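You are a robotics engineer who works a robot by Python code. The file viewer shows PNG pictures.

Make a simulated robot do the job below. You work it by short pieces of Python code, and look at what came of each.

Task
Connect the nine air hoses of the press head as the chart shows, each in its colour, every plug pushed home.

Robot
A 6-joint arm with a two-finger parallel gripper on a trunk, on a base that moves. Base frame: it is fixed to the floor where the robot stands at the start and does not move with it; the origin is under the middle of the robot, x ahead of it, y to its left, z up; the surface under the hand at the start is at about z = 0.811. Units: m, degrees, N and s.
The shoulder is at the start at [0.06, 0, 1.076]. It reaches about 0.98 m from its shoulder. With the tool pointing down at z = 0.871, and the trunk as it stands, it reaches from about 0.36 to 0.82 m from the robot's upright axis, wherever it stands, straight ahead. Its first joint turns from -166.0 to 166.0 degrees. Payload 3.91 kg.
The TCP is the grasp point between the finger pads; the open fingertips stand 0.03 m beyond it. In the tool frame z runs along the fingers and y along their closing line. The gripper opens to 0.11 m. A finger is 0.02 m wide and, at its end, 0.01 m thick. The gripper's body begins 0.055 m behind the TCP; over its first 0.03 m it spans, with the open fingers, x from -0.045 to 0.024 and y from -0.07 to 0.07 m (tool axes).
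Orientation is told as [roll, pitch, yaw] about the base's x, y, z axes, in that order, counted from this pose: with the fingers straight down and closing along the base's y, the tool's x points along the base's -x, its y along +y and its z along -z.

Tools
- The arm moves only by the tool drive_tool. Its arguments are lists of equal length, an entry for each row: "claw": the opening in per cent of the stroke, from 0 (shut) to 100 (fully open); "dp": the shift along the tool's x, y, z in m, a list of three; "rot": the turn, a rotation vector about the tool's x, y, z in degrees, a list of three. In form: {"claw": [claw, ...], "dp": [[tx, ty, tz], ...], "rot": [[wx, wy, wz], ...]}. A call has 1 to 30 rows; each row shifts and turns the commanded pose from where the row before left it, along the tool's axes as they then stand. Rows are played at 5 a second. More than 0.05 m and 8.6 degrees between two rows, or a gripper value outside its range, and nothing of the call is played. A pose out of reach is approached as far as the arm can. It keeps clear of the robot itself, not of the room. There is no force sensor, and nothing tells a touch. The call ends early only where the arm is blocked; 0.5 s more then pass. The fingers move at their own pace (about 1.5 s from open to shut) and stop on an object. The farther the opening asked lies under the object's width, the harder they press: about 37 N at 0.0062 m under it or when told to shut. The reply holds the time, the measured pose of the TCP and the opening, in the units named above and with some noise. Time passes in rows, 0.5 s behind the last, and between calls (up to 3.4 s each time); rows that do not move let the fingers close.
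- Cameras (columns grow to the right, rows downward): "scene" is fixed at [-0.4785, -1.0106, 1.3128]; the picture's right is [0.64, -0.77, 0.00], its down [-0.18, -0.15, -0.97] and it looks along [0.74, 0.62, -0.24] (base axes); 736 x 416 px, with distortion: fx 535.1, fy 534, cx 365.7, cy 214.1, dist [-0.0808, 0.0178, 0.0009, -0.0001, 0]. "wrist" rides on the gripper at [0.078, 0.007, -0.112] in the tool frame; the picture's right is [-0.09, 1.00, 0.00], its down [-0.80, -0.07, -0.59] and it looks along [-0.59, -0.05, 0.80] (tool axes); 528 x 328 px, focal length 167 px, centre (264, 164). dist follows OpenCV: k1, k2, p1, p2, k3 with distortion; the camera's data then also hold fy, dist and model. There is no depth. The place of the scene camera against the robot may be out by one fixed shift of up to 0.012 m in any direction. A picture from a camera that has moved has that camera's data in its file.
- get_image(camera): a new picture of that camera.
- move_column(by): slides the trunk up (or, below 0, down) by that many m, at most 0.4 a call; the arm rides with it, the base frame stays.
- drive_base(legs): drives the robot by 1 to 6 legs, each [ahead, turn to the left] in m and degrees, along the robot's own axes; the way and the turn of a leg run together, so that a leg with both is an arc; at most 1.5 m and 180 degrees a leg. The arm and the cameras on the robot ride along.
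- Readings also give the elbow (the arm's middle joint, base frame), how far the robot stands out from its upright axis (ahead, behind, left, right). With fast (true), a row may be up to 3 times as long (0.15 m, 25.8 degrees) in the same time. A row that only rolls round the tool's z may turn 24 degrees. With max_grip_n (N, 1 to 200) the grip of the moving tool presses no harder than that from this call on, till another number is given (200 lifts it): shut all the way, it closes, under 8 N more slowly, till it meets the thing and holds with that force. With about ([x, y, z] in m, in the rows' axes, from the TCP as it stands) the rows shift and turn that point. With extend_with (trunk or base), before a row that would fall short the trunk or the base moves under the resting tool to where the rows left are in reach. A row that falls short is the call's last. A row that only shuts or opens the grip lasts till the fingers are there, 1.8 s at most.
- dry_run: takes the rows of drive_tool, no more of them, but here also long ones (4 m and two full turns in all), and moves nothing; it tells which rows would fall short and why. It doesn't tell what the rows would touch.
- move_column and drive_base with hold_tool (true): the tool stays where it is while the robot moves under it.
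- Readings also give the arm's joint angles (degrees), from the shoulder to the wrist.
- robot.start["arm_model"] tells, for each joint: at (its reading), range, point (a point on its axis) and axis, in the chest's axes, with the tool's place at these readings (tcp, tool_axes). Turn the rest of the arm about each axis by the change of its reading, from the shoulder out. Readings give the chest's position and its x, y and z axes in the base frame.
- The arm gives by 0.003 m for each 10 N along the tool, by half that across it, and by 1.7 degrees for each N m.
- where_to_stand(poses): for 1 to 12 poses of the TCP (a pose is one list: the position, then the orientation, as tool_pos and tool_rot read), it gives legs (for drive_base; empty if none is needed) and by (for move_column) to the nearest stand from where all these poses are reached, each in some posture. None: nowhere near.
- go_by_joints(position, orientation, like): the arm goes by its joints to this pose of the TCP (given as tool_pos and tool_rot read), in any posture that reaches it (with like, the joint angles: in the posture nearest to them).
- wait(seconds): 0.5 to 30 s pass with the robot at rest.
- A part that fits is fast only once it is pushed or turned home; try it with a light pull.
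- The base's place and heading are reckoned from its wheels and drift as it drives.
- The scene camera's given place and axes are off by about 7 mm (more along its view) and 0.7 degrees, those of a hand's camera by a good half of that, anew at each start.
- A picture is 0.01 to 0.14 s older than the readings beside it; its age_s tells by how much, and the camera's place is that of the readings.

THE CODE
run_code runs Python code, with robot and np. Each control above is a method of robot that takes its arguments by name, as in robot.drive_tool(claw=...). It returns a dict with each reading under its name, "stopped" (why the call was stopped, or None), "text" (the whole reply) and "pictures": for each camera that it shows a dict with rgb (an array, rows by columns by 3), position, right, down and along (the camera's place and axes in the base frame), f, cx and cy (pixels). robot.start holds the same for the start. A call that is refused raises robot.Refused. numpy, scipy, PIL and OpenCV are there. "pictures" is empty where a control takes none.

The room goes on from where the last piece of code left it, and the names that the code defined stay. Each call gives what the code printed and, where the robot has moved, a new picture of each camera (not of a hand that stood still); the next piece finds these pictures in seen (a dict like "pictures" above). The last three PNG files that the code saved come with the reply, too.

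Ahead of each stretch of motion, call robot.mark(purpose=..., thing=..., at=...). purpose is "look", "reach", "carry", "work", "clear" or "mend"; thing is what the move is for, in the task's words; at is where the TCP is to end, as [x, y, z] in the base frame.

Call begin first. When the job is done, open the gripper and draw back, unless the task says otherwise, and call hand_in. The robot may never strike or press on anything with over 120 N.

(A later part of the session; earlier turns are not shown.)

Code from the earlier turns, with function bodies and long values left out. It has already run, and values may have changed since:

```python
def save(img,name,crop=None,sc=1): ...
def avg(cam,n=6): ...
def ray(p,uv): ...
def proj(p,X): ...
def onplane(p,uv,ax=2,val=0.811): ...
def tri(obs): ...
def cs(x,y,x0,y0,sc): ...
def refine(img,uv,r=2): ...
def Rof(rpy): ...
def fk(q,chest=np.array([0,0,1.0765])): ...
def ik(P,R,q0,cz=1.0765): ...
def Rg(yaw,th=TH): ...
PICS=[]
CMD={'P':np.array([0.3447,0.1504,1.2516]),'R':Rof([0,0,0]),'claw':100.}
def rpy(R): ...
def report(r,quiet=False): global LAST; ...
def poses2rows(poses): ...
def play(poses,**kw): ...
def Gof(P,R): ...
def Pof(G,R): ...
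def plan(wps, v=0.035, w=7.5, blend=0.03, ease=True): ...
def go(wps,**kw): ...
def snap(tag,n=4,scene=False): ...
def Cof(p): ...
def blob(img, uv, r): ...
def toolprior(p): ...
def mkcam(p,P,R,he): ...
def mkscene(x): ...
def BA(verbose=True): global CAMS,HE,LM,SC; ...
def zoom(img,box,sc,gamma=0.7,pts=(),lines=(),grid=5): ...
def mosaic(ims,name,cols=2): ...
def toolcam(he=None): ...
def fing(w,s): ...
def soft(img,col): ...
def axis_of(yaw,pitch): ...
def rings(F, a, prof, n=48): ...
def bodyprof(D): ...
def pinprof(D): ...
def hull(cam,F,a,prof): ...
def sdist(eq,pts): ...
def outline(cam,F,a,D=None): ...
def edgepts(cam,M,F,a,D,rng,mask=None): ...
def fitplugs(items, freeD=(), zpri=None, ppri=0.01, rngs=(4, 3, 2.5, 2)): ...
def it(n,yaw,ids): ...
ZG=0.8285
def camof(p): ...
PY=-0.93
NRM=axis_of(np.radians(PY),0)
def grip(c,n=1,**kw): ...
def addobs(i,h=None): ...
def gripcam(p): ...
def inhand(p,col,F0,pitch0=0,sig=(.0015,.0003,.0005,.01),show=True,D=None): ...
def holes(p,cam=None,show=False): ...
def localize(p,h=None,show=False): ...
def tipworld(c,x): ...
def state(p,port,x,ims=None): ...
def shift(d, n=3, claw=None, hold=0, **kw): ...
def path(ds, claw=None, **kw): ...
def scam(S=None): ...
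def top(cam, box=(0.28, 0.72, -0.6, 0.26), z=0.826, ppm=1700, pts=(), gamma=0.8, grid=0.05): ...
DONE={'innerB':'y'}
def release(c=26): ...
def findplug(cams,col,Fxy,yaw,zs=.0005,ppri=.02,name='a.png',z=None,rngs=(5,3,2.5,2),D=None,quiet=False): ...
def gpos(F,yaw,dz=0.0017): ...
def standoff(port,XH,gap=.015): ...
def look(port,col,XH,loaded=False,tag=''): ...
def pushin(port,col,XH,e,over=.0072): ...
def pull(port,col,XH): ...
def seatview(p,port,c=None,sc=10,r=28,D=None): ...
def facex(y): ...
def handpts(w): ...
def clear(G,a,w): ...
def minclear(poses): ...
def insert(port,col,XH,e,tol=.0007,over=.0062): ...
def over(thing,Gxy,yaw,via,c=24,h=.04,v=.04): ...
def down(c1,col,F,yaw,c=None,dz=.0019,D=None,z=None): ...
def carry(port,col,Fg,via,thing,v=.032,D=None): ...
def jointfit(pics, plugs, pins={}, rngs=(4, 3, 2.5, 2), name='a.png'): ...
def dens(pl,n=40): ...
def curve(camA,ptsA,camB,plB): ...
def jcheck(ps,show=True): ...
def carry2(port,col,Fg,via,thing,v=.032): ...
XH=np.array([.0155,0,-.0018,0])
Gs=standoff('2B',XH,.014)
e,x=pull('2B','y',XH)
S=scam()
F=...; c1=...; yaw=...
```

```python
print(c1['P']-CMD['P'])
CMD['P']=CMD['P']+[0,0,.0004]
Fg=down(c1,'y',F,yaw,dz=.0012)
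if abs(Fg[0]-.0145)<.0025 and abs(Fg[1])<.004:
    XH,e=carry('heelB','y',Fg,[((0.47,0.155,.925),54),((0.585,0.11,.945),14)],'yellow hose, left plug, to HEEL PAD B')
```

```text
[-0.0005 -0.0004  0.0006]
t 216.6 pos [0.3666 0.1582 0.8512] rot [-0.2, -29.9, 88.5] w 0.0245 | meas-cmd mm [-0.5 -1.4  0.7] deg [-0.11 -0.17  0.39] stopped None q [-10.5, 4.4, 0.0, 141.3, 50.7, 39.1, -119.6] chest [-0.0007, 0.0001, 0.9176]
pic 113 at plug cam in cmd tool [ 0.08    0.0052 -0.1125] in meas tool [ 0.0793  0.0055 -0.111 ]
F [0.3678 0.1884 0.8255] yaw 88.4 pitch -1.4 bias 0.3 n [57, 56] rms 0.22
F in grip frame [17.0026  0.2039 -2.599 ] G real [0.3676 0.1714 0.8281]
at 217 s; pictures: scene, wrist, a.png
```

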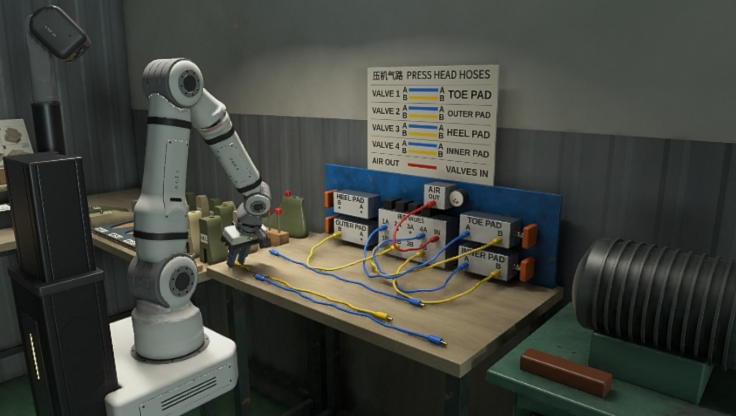

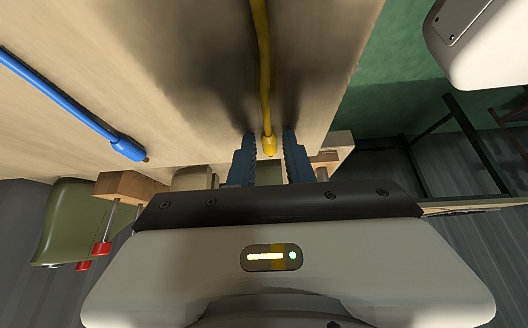

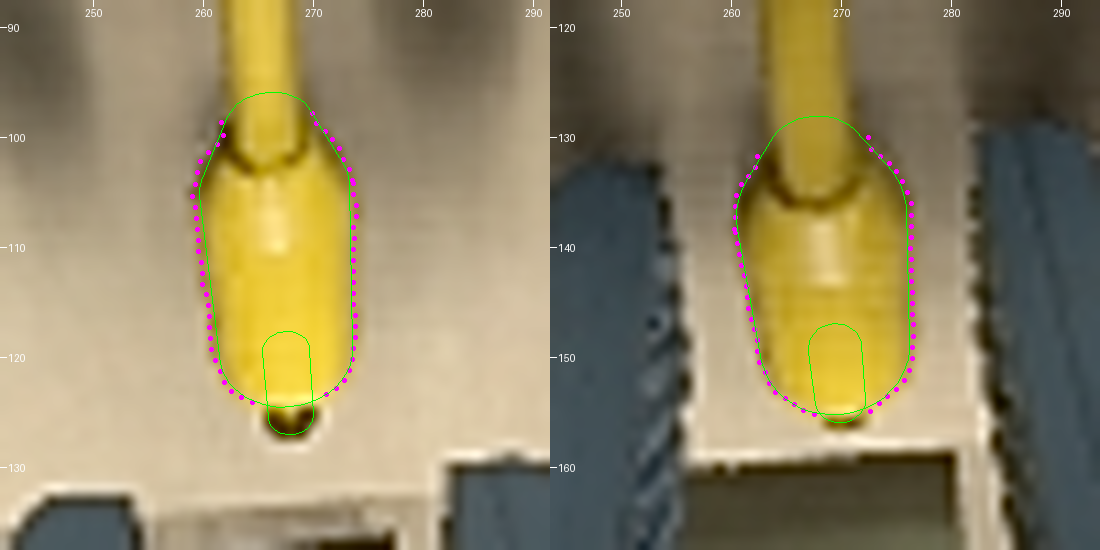

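```python
Fg=np.array([.0157,0,-.0018])
XH,e=carry('heelB','y',Fg,[((0.47,0.155,.925),54),((0.585,0.11,.945),14)],'yellow hose, left plug, to HEEL PAD B')
```

```text
t 217.4 pos [0.3664 0.1582 0.8512] rot [-0.2, -30.1, 88.0] w 0.0133 | meas-cmd mm [-0.7 -1.4  0.7] deg [ 0.09 -0.18 -0.11] stopped None q [-10.5, 4.3, 0.0, 141.4, 50.9, 38.9, -119.3] chest [-0.0007, 0.0001, 0.9176]
pic 114 gripped cam in cmd tool [ 0.0803  0.0067 -0.1131] in meas tool [ 0.0792  0.0057 -0.112 ]
in hand F mm [15.9624  0.3782 -1.765 ] pitch 0.13151332206278907 n 13
{'tip': 33, 'finger': 46, 'root': 74, 'rail': 66, 'lump': 46, 'cam': 170, 'wrist': 123}
t 221.0 pos [0.6453 0.0894 0.9631] rot [0.3, -29.8, -0.7] w 0.0133 | meas-cmd mm [-0.   0.6  1.6] deg [0.26 0.2  0.38] stopped None q [-10.5, 16.7, 0.0, 102.8, -10.4, 31.6, 18.7] chest [-0.0005, 0.0002, 0.9176]
pic 115 heelB  cam in cmd tool [ 0.0766  0.007  -0.1108] in meas tool [ 0.0778  0.0075 -0.109 ]
in hand F mm [16.5522  0.0367 -1.7885] pitch -0.20352910685678527 n 16
holes ['heelB', 'heelA', 'outerA', '2A', '3A', '3B'] tip-port mm (in,left,up) [-15.19   0.31   0.48] axis deg [ 0.24 -0.16] pose-cmd [-0.18  0.19  0.56]
at 221 s; pictures: scene, wrist, b.png, a.png
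```

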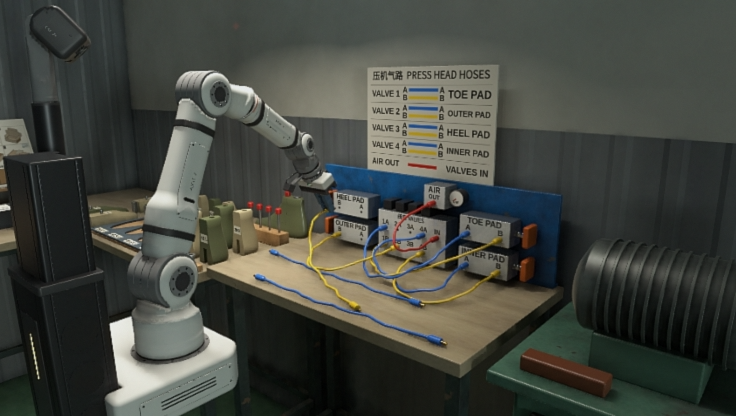

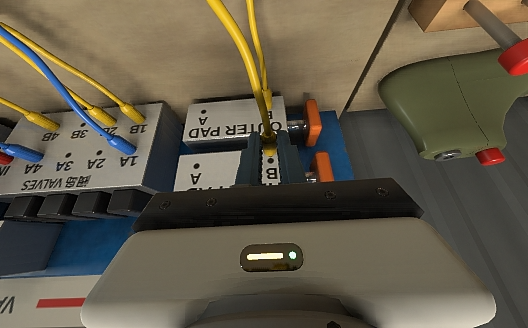

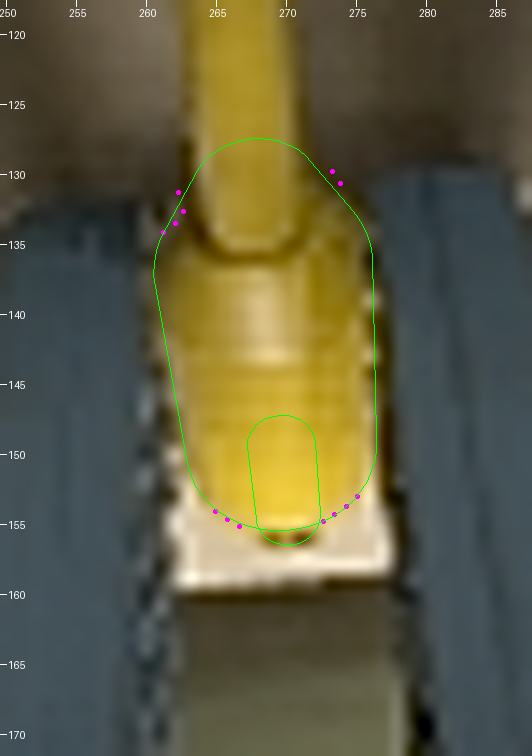

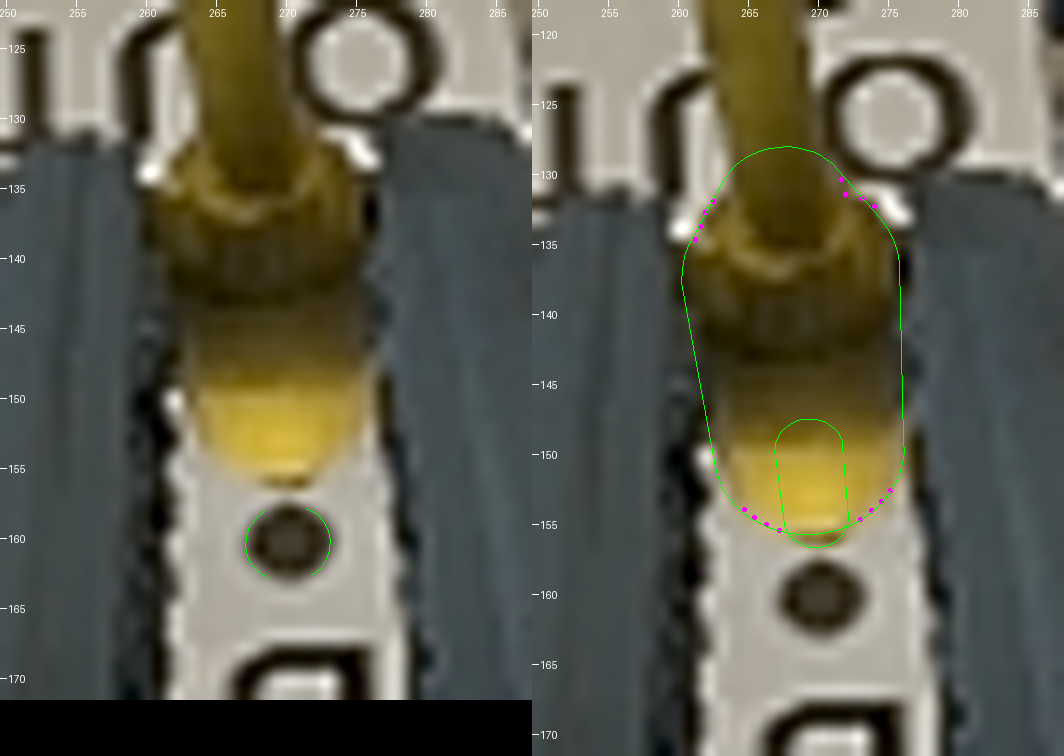

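```python
e[2]*=2
e=insert('heelB','y',XH,e,over=.0072)
```

```text
t 221.9 pos [0.6573 0.0878 0.9613] rot [0.2, -29.7, -0.7] w 0.0133 | meas-cmd mm [-1.  -0.5  0.2] deg [0.18 0.3  0.33] stopped None q [-10.2, 18.3, 0.0, 100.6, -9.9, 32.1, 17.8] chest [-0.0004, 0.0002, 0.9176]
pic 116 heelB mouth cam in cmd tool [ 0.0777  0.005  -0.1119] in meas tool [ 0.0775  0.0064 -0.1107]
in hand F mm [16.1978 -0.0368 -1.6164] pitch -0.0055997669162045315 n 15
holes ['heelA', 'outerA', '2A', '3A', '3B'] tip-port mm (in,left,up) [-2.68 -0.24 -0.65] axis deg [ 0.29 -0.27] pose-cmd [-0.66 -0.13 -0.13]
t 223.0 pos [0.6672 0.0891 0.9631] rot [0.1, -29.5, -0.6] w 0.0134 | meas-cmd mm [-1.3  0.8  1.6] deg [0.09 0.5  0.38] stopped None q [-10.0, 19.5, 0.0, 98.4, -9.2, 33.3, 17.0] chest [-0.0007, 0.0002, 0.9176]
pic 117 heelB half cam in cmd tool [ 0.0779  0.0048 -0.1126] in meas tool [ 0.0784  0.0049 -0.1099]
in hand F mm [15.3288 -0.0175 -1.6084] pitch 0.20064082081539647 n 11
holes ['heelA', 'outerA', '2A', '3A', '3B'] tip-port mm (in,left,up) [ 6.32 -0.04  0.43] axis deg [ 0.35 -0.49] pose-cmd [-1.84 -0.11  0.61]
t 224.4 pos [0.6735 0.0888 0.9621] rot [0.1, -28.9, -0.7] w 0.0134 | meas-cmd mm [-7.6  0.7  0.6] deg [0.1  1.1  0.28] stopped None q [-9.8, 20.9, 0.0, 96.4, -8.7, 34.6, 16.4] chest [-0.0012, -0.0002, 0.9166]
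pic 118 heelB home cam in cmd tool [ 0.081   0.0063 -0.1172] in meas tool [ 0.0769  0.0064 -0.1114]
in hand F mm [14.8519 -0.055  -1.5032] pitch 0.4359790360355686 n 12
holes ['heelA', 'outerA', '2A', '3A', '3B'] tip-port mm (in,left,up) [12.77  0.03  0.18] axis deg [ 0.25 -1.04] pose-cmd [-7.91  0.12  0.63]
at 224 s; pictures: scene, wrist, a.png
```

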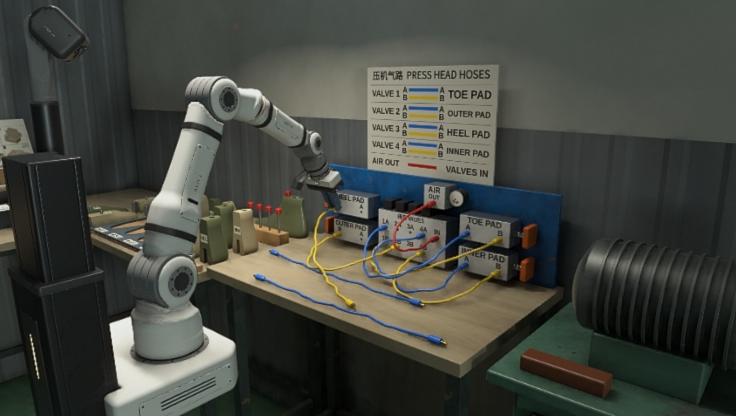

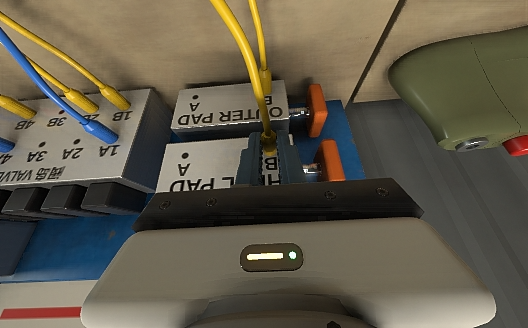

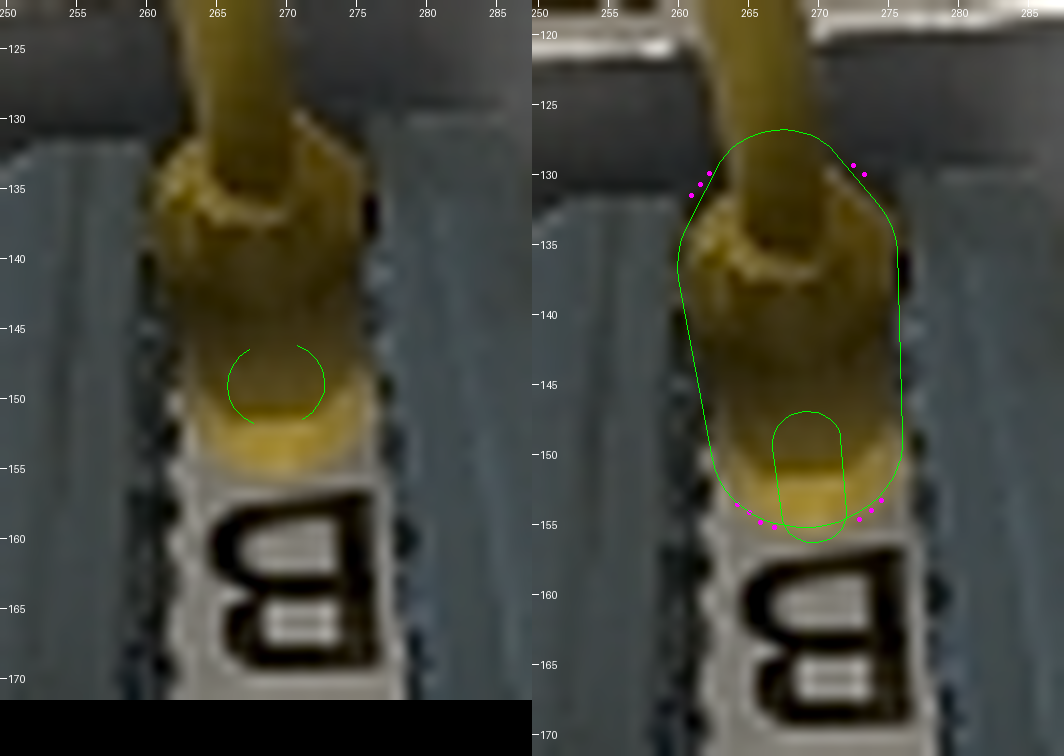

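```python
e,x=pull('heelB','y',XH)
mosaic(seatview(PICS[-1],'2B')+seatview(PICS[111],'outerB'),'b.png')
S=scam();top(S).save('c.png')
```

```text
t 225.2 pos [0.6747 0.0881 0.9617] rot [0.1, -30.0, -0.7] w 0.0134 | meas-cmd mm [ 3.8 -0.2  0.2] deg [ 0.09 -0.    0.28] stopped None q [-9.9, 20.1, 0.0, 97.7, -9.5, 32.8, 17.1] chest [0.0012, 0.0003, 0.9164]
pic 119 heelB pull cam in cmd tool [ 0.0757  0.005  -0.1097] in meas tool [ 0.079   0.0058 -0.1114]
in hand F mm [14.7847 -0.0578 -1.5214] pitch 0.4277943496781417 n 12
holes ['heelA', 'outerA', '2A', '3A', '3B'] tip-port mm (in,left,up) [13.09 -0.2   0.08] axis deg [0.27 0.  ] pose-cmd [ 2.49 -0.3   0.01]
at 225 s; pictures: scene, wrist, a.png, b.png, c.png
```

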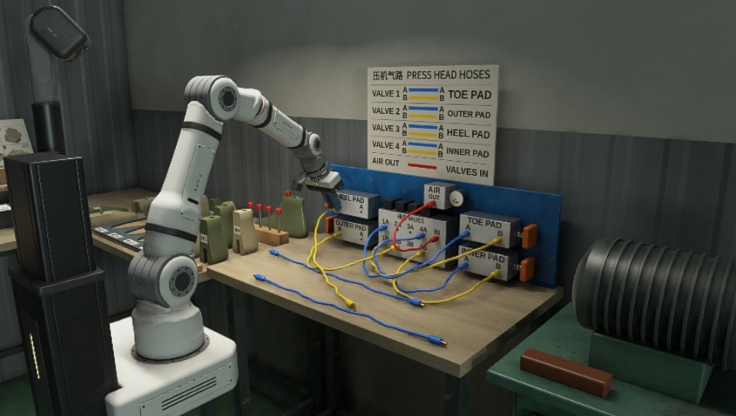

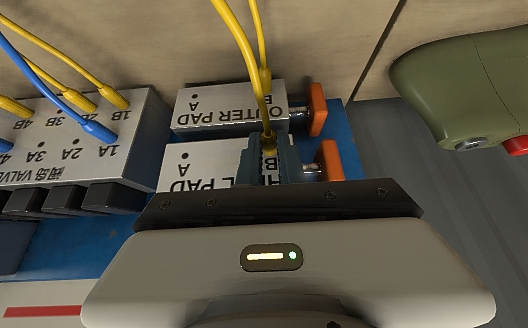

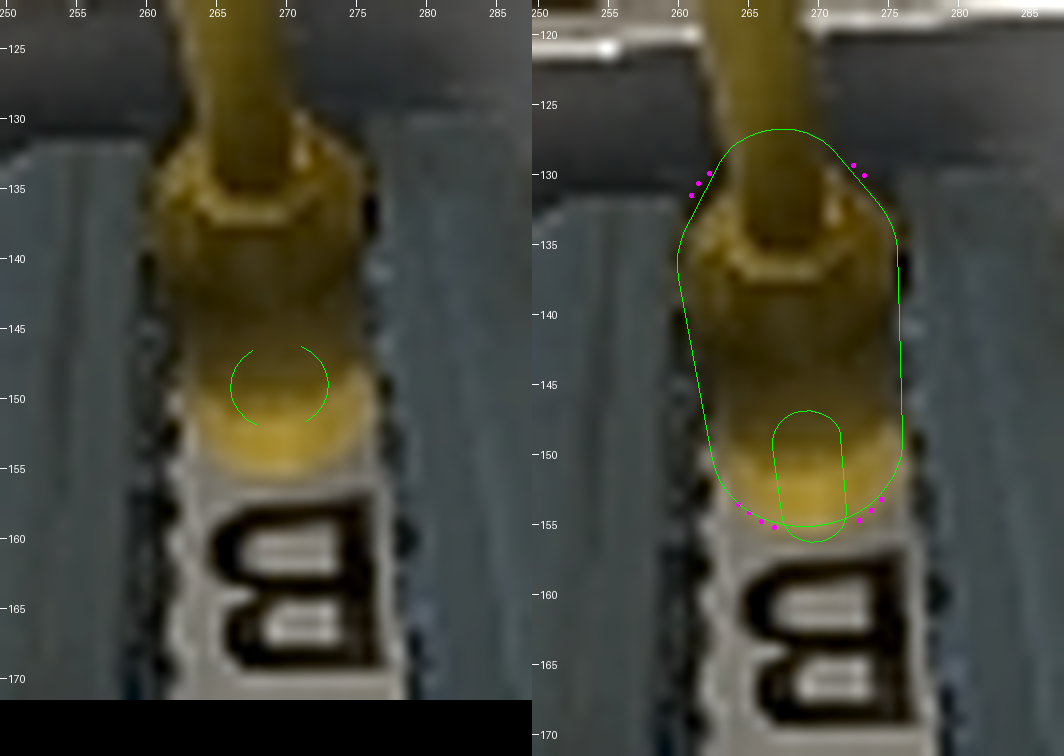

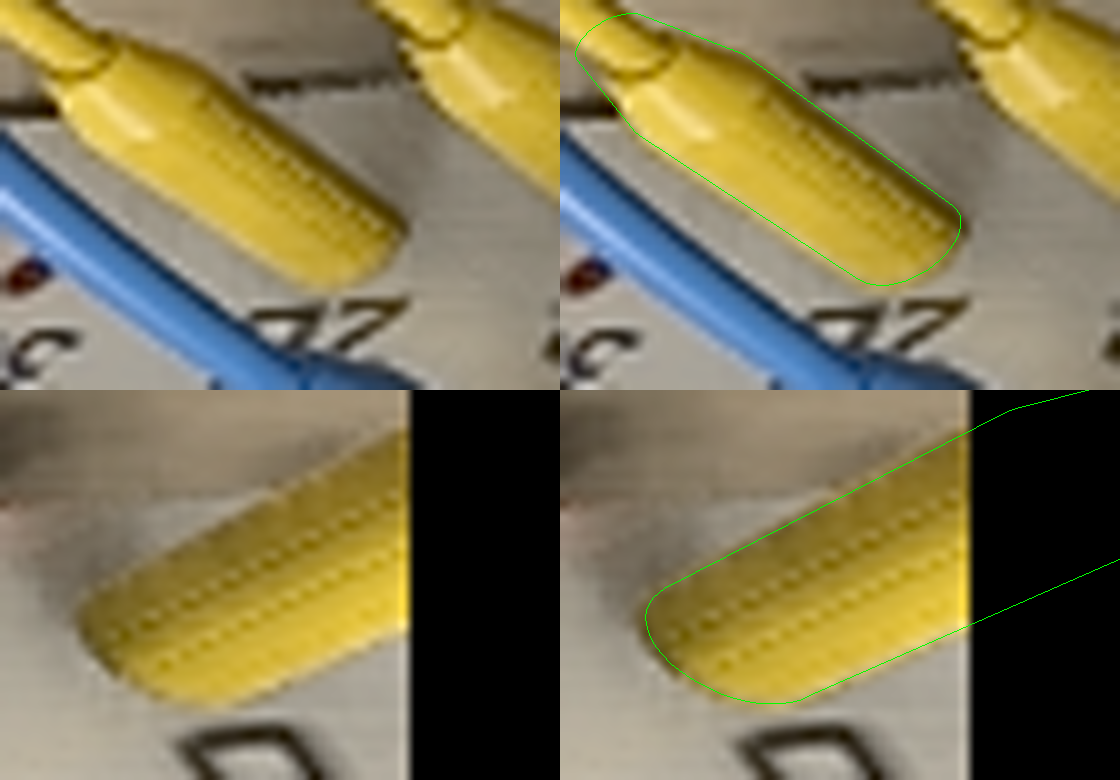

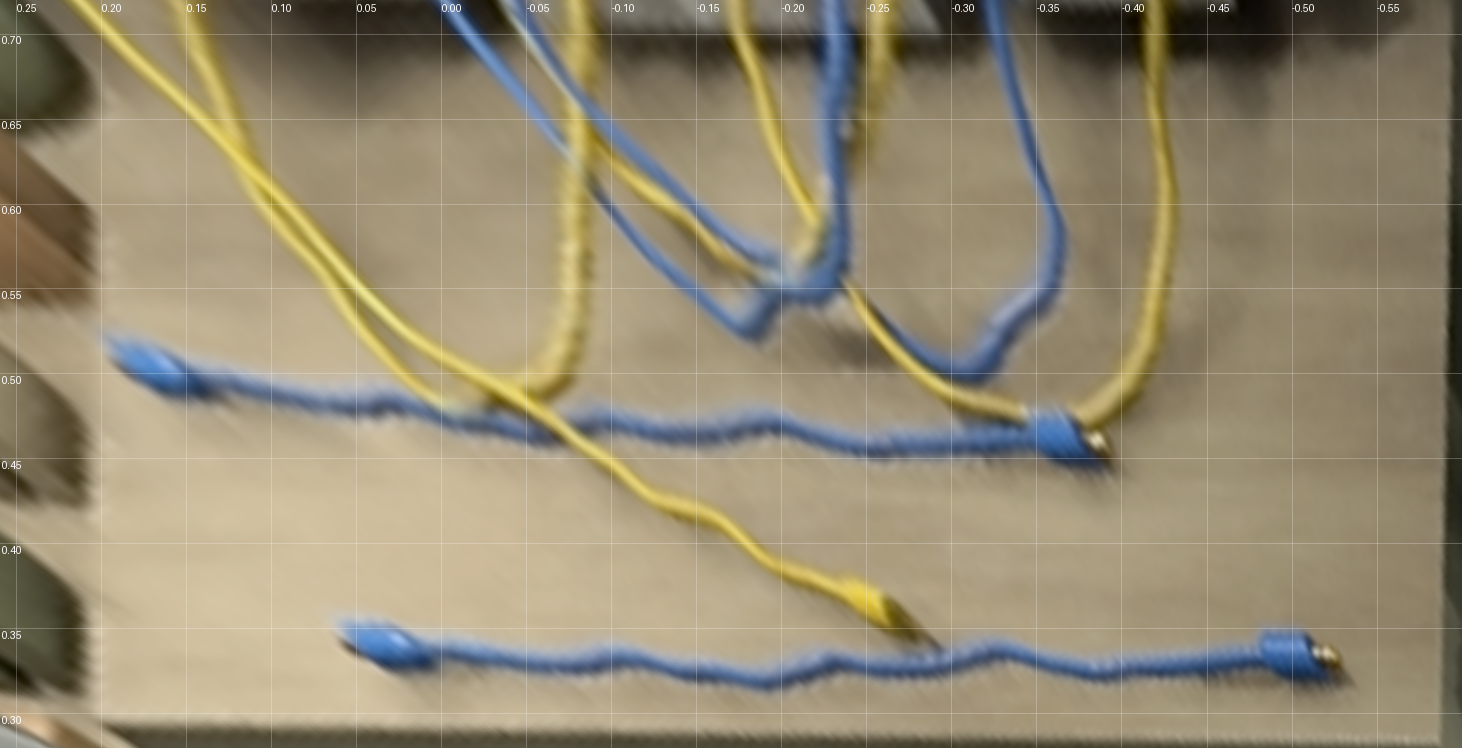

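```python
import inspect
DONE['heelB']='y'
release(20)
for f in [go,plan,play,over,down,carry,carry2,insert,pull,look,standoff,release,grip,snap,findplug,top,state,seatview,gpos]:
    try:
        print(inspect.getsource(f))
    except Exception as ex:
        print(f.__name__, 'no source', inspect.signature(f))
```

```text
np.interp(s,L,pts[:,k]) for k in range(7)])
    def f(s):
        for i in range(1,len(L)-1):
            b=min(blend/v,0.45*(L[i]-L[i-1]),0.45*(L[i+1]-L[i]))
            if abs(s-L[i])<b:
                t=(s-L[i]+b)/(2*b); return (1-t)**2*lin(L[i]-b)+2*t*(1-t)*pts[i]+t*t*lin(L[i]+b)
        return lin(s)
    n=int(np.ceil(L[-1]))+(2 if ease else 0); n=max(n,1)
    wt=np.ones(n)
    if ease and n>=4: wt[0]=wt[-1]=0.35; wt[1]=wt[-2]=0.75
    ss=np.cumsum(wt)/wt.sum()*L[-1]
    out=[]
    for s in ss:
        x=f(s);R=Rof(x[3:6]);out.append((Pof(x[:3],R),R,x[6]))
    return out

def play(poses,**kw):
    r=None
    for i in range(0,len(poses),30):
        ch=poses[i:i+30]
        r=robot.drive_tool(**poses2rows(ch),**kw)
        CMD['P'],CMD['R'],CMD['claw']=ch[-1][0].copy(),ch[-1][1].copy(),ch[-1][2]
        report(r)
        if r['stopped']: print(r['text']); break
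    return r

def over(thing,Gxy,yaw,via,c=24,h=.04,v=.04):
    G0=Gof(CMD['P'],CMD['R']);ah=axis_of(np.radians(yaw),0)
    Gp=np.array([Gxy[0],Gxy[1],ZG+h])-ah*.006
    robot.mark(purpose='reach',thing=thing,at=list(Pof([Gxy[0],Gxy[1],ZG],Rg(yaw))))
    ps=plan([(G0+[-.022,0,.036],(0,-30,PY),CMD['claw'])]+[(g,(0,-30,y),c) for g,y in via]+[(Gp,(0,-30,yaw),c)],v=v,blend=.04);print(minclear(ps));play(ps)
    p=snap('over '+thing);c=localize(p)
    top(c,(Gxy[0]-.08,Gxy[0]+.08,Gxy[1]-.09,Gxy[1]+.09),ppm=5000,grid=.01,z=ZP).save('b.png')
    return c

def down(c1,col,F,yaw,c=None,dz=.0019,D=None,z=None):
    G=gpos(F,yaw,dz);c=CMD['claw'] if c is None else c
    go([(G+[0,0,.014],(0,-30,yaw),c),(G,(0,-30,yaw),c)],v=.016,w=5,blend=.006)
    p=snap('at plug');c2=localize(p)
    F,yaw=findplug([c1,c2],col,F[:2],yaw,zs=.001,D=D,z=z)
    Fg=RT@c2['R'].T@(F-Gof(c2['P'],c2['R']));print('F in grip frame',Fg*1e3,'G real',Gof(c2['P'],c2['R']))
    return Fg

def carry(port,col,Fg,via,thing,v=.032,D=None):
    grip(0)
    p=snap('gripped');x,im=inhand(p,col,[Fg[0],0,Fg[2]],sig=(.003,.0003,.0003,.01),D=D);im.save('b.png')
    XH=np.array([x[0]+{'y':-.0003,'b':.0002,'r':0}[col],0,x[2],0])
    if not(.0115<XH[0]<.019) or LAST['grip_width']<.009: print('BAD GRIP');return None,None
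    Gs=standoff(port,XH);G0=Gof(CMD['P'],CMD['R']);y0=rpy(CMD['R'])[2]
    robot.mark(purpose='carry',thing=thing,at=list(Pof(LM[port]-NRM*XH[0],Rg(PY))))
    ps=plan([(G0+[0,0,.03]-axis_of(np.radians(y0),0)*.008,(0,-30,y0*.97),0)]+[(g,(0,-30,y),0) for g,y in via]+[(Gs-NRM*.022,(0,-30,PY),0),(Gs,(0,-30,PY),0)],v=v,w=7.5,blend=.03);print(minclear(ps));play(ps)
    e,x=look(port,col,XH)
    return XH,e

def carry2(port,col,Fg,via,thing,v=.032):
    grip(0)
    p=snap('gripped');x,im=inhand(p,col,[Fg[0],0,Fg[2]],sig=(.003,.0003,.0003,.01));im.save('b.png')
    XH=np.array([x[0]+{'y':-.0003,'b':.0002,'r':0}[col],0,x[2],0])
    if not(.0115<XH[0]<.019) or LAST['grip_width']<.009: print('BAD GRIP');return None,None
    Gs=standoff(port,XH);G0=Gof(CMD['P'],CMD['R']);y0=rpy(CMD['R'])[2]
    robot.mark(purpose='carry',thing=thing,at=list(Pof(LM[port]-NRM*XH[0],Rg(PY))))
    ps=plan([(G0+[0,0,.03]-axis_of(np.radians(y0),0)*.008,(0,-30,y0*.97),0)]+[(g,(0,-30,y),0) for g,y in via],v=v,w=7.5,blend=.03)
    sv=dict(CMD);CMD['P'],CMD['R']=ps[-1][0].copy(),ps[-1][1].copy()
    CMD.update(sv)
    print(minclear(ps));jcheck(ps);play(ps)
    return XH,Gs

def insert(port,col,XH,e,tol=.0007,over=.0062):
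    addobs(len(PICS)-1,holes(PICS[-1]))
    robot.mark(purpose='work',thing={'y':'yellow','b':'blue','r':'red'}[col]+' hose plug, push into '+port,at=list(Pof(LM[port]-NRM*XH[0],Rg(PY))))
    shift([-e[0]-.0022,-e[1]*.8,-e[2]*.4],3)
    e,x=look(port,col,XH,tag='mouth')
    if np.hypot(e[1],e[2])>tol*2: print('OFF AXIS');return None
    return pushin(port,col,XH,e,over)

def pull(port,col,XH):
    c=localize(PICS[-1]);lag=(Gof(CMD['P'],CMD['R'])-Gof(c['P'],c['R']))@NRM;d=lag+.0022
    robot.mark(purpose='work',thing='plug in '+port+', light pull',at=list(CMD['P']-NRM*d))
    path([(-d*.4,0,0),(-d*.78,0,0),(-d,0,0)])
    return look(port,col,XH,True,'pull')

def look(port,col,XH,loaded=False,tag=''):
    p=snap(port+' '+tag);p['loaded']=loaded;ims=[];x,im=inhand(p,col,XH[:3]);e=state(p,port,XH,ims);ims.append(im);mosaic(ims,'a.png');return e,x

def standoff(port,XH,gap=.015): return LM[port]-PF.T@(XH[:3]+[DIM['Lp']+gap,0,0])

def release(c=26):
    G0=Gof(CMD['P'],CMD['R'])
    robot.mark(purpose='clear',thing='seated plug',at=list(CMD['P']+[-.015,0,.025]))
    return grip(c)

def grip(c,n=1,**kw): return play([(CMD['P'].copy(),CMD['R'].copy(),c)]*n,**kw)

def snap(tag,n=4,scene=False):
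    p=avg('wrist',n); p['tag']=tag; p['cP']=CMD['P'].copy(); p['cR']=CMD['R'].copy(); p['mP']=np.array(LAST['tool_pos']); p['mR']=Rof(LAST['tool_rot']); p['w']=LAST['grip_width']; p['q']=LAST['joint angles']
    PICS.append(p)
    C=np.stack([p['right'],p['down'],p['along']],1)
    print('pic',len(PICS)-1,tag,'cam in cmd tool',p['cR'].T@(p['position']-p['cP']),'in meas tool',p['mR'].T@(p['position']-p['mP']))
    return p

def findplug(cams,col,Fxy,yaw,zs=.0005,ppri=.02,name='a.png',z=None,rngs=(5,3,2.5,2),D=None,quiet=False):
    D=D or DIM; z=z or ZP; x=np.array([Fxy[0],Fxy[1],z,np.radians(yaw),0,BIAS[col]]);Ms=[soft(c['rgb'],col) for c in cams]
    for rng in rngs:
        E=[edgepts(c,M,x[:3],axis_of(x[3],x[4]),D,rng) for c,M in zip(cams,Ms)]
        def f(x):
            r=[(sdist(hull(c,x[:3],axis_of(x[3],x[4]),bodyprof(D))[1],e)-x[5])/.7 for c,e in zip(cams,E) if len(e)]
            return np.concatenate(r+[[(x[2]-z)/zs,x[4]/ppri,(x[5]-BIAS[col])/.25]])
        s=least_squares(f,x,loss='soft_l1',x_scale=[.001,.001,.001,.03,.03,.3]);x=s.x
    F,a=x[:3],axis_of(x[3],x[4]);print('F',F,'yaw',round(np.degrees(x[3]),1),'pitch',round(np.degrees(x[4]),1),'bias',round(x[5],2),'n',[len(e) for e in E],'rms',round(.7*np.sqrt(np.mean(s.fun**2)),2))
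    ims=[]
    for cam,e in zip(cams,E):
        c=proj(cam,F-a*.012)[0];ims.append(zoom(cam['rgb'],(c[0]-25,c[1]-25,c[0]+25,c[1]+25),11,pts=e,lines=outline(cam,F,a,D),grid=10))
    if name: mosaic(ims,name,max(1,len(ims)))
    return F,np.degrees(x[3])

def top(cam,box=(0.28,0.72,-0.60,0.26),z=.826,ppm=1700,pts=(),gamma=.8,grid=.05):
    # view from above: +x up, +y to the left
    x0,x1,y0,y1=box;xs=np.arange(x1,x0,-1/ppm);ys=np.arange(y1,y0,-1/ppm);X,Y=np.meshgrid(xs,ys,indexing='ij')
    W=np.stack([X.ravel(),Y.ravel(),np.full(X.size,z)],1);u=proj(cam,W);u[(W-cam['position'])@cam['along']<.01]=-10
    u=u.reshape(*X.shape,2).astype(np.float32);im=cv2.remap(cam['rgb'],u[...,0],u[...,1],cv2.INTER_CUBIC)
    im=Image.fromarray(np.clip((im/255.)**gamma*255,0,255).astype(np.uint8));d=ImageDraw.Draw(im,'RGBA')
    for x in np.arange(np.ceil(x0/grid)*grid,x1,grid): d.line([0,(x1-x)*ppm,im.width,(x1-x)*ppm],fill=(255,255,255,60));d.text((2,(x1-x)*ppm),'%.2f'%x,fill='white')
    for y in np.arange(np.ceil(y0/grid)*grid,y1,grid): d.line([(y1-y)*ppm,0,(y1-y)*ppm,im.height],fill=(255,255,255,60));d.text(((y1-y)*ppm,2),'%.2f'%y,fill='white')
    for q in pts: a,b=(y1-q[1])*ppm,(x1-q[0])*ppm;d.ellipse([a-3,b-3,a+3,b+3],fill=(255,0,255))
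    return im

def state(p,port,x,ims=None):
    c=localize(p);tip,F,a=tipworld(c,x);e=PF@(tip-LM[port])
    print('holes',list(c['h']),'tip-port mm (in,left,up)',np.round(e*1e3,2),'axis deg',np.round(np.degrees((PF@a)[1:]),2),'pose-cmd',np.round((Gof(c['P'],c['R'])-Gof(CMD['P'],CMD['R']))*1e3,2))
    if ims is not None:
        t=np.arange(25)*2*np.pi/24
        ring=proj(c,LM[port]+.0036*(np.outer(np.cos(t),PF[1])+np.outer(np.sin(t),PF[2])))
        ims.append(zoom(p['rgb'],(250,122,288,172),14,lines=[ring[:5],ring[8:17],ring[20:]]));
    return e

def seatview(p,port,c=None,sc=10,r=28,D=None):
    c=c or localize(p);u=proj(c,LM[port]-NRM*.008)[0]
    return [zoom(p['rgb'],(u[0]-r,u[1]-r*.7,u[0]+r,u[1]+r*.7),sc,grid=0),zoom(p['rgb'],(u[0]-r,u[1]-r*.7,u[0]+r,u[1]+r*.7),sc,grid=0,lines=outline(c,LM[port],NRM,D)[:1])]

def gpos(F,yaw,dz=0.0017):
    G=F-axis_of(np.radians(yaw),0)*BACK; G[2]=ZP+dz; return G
at 226 s; pictures: scene, wrist
```

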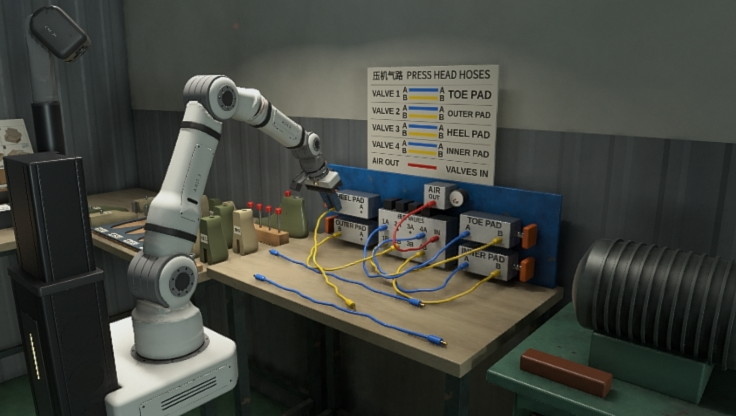

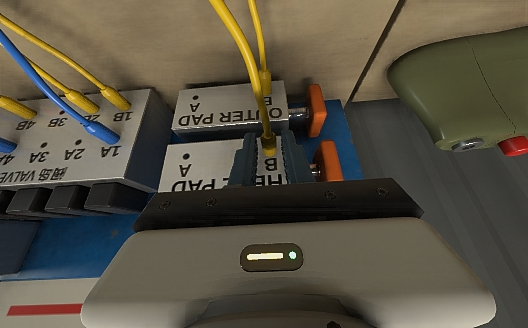

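```python
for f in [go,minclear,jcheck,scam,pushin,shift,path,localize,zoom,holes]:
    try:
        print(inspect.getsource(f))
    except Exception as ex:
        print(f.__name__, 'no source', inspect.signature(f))
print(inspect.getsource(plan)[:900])
sc=scam()
top(sc,(0.28,0.72,-0.56,0.26),ppm=1500).save('a.png')
zoom(sc['rgb'],(240,180,500,360),4,grid=0).save('b.png')
print(CMD, Gof(CMD['P'],CMD['R']))
```

```text
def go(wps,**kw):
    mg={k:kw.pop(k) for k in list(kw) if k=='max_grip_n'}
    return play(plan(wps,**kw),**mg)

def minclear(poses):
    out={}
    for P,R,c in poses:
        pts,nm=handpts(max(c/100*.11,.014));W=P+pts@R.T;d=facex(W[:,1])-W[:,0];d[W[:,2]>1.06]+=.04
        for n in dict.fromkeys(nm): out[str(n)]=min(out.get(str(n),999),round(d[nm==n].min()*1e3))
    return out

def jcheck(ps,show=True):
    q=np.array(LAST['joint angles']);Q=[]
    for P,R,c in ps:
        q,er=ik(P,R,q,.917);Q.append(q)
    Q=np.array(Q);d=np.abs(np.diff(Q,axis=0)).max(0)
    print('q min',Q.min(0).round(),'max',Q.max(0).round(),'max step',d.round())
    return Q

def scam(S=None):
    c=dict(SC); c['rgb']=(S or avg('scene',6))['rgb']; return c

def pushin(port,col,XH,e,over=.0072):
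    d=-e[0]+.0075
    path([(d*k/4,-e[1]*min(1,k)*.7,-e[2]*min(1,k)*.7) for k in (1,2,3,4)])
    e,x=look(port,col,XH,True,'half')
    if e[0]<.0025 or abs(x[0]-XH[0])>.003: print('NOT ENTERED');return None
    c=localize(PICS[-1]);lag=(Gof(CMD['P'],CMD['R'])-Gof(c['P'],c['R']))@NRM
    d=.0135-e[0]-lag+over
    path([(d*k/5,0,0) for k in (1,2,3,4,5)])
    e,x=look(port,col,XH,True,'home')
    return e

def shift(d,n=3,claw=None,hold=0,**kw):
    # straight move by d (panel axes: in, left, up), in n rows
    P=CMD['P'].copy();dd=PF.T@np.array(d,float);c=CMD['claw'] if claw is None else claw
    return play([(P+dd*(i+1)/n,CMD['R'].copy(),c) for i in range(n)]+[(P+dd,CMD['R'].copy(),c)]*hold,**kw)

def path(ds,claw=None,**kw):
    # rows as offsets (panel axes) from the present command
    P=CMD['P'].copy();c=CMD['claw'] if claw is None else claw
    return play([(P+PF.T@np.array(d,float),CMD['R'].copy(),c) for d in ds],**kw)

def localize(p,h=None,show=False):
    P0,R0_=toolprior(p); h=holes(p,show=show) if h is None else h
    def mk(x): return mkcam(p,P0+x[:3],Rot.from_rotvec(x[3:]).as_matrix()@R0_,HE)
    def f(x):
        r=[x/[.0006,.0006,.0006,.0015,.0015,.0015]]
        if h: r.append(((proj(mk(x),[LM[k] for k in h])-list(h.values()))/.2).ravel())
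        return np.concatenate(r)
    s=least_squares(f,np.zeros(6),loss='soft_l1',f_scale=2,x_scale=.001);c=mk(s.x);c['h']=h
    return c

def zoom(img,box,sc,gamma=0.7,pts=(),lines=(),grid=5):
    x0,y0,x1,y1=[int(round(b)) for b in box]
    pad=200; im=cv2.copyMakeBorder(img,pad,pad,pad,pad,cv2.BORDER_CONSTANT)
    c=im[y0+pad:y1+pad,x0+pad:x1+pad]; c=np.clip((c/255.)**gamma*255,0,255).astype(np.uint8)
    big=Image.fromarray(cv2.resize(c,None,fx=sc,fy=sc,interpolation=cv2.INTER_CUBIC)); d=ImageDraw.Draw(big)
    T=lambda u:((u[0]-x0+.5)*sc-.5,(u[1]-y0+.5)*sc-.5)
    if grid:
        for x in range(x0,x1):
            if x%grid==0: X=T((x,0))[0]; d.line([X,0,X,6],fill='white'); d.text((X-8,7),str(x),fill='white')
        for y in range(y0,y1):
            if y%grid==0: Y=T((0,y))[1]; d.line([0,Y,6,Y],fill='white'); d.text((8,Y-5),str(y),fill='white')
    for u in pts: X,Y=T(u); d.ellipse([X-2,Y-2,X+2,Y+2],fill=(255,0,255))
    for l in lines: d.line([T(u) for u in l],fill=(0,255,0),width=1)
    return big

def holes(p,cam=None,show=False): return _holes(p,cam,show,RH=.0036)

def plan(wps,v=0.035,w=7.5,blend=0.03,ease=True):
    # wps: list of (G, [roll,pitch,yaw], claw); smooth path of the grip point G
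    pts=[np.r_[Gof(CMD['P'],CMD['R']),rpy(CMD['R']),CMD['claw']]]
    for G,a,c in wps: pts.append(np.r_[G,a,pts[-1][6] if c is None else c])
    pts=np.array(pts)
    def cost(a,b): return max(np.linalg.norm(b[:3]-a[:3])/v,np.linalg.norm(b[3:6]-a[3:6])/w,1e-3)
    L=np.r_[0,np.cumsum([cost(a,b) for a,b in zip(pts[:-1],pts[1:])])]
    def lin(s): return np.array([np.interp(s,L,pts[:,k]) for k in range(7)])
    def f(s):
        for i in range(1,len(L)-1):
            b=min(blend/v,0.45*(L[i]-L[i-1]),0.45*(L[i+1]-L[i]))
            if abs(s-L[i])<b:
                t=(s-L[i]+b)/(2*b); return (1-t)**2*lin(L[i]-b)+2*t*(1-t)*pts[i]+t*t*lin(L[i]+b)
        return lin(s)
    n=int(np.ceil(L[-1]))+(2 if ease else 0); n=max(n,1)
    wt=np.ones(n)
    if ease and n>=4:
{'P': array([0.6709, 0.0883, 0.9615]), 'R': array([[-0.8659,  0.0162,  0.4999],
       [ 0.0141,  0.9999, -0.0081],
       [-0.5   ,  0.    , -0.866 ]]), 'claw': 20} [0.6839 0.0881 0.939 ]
at 226 s; pictures: a.png, b.png
```

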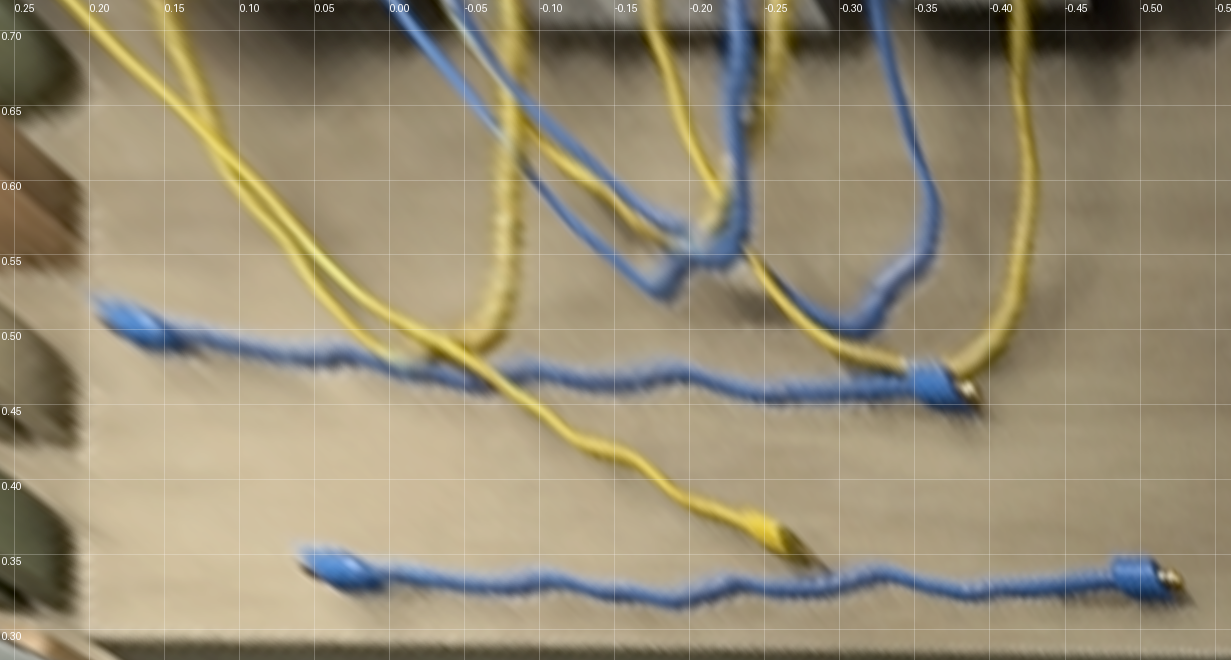

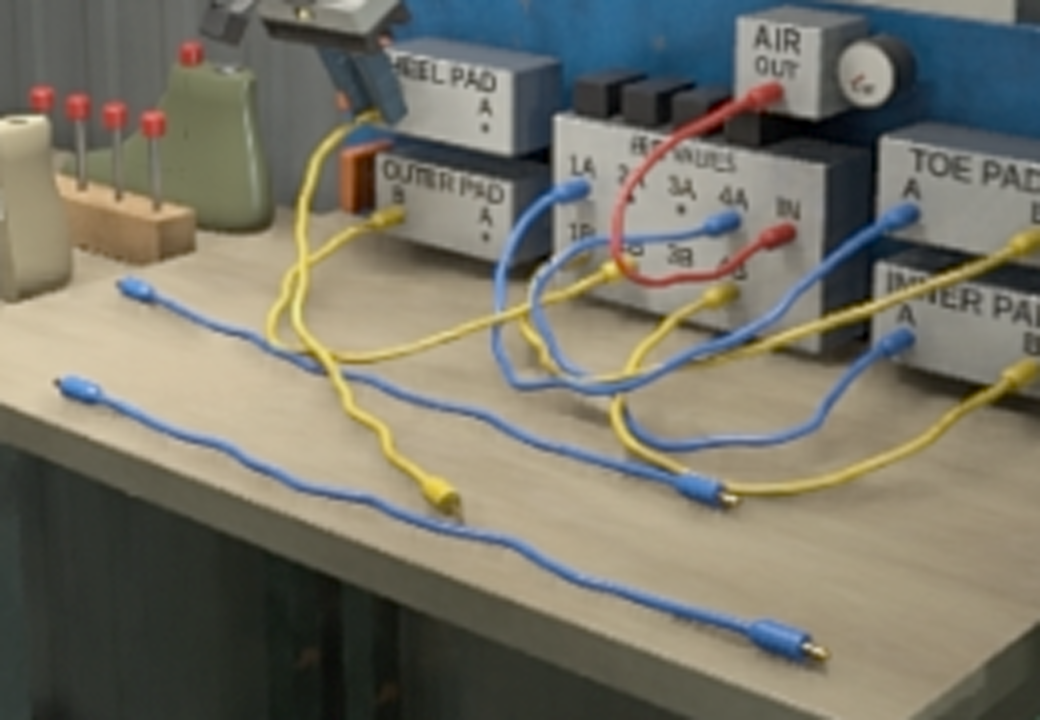

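```python
F,yaw=findplug([sc],'y',(0.356,-0.265),-122,rngs=(4,3,2.5,2))
Gxy=gpos(F,yaw)[:2];print(Gxy)
G0=Gof(CMD['P'],CMD['R'])
yw=-120
ah=axis_of(np.radians(yw),0)
Gp=np.array([Gxy[0],Gxy[1],ZG+.04])-ah*.006
via=[((0.56,0.0,.975),-20),((0.42,-0.19,.92),-85)]
ps=plan([(G0+[-.022,0,.036],(0,-30,PY),CMD['claw'])]+[(g,(0,-30,y),24) for g,y in via]+[(Gp,(0,-30,yw),24)],v=.04,blend=.04)
print(len(ps),minclear(ps));Q=jcheck(ps);print(Q[-1].round())
```

```text
F [ 0.3511 -0.2708  0.8268] yaw -121.7 pitch 0.1 bias 0.26 n [22] rms 0.15
[ 0.3587 -0.2585]
20 {'tip': 15, 'finger': 28, 'root': 56, 'rail': 48, 'lump': 27, 'cam': 152, 'wrist': 104}
q min [-10.  -1.   0.  98. -39.  34.  18.] max [ 23.  18.   0. 127. -10.  55. 122.] max step [3. 4. 0. 5. 4. 2. 9.]
[ 23.  10.   0. 126. -37.  55. 122.]
at 226 s; pictures: a.png
```

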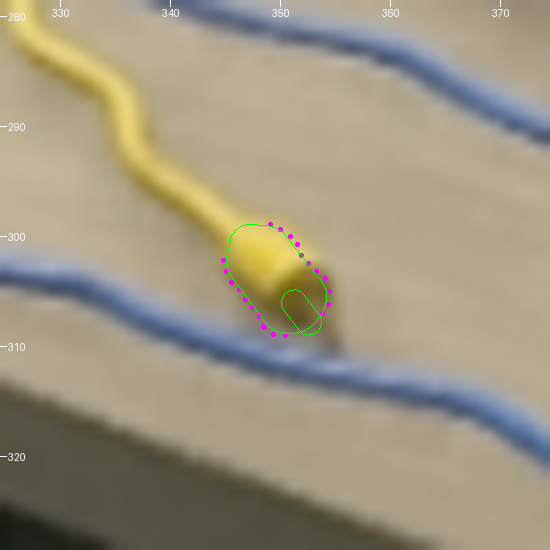

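```python
c1=over('yellow hose plug for valve 3B',(0.361,-0.256),-120,via=[((0.56,0.0,.975),-20),((0.42,-0.19,.92),-85)],c=24)
F,yaw=findplug([c1],'y',(0.353,-0.269),-121,rngs=(8,5,3,2.5,2))
```

```text
{'tip': 15, 'finger': 28, 'root': 56, 'rail': 48, 'lump': 27, 'cam': 152, 'wrist': 104}
t 230.4 pos [ 0.3713 -0.2407  0.8906] rot [0.1, -29.8, -119.8] w 0.0261 | meas-cmd mm [ 0.8 -1.2 -0.4] deg [ 0.13 -0.17  0.25] stopped None q [22.7, 9.8, 0.0, 125.6, -37.1, 54.8, 121.6] chest [-0.0003, -0.0002, 0.9179]
pic 120 over yellow hose plug for valve 3B cam in cmd tool [ 0.0797  0.0083 -0.1101] in meas tool [ 0.0803  0.0077 -0.1104]
F [ 0.3541 -0.2712  0.8268] yaw -116.7 pitch 0.3 bias 0.41 n [58] rms 0.28
at 230 s; pictures: scene, wrist, b.png, a.png
```

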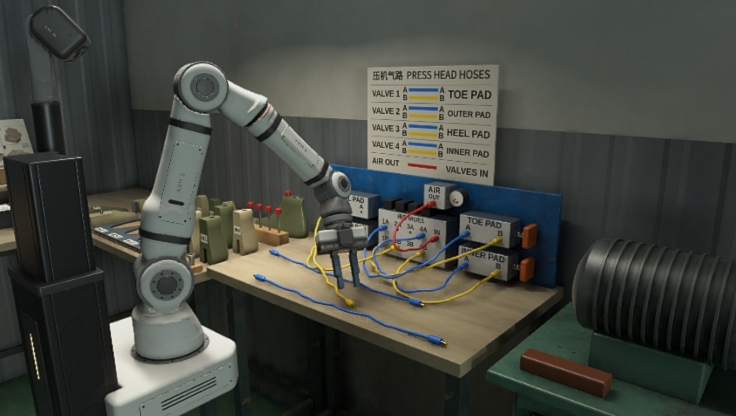

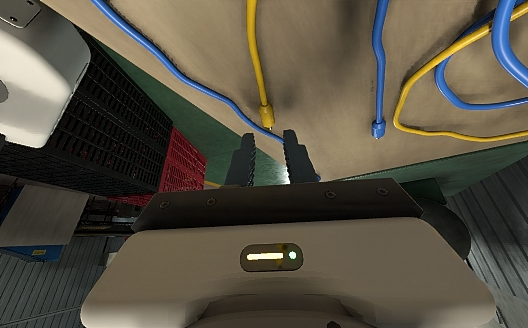

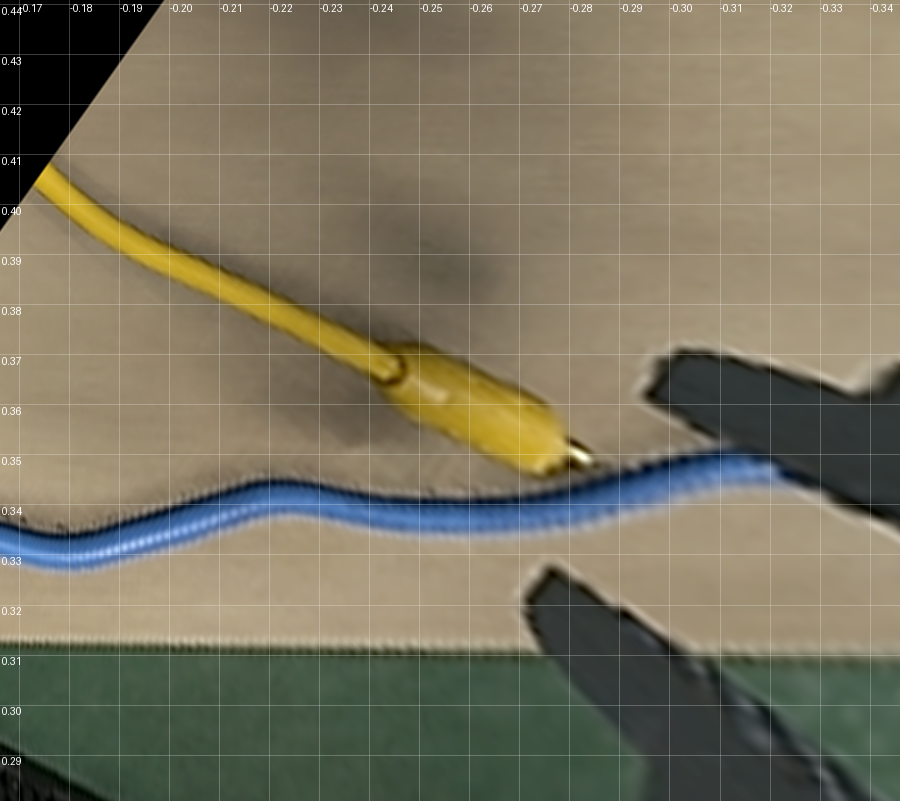

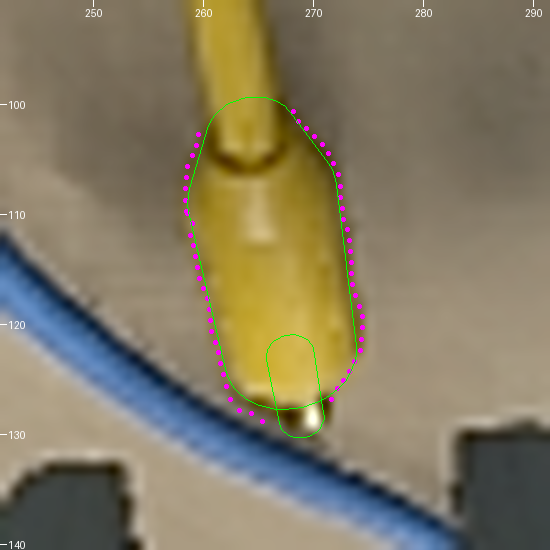

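```python
Fg=down(c1,'y',F,yaw,c=19,dz=.0012)
```

```text
t 231.8 pos [ 0.368  -0.2483  0.8503] rot [0.1, -29.9, -116.6] w 0.0213 | meas-cmd mm [ 1.5 -1.7 -0.2] deg [ 0.05 -0.12  0.16] stopped None q [23.8, 13.3, 0.0, 128.8, -42.1, 47.9, 124.4] chest [-0.0005, -0.0001, 0.918]
pic 121 at plug cam in cmd tool [ 0.0776  0.009  -0.1116] in meas tool [ 0.0784  0.0073 -0.1121]
F [ 0.355  -0.2706  0.8268] yaw -116.1 pitch 0.2 bias 0.31 n [57, 57] rms 0.34
F in grip frame [13.3516 -1.1335 -1.0778] G real [ 0.3619 -0.2591  0.8279]
at 232 s; pictures: scene, wrist, a.png
```

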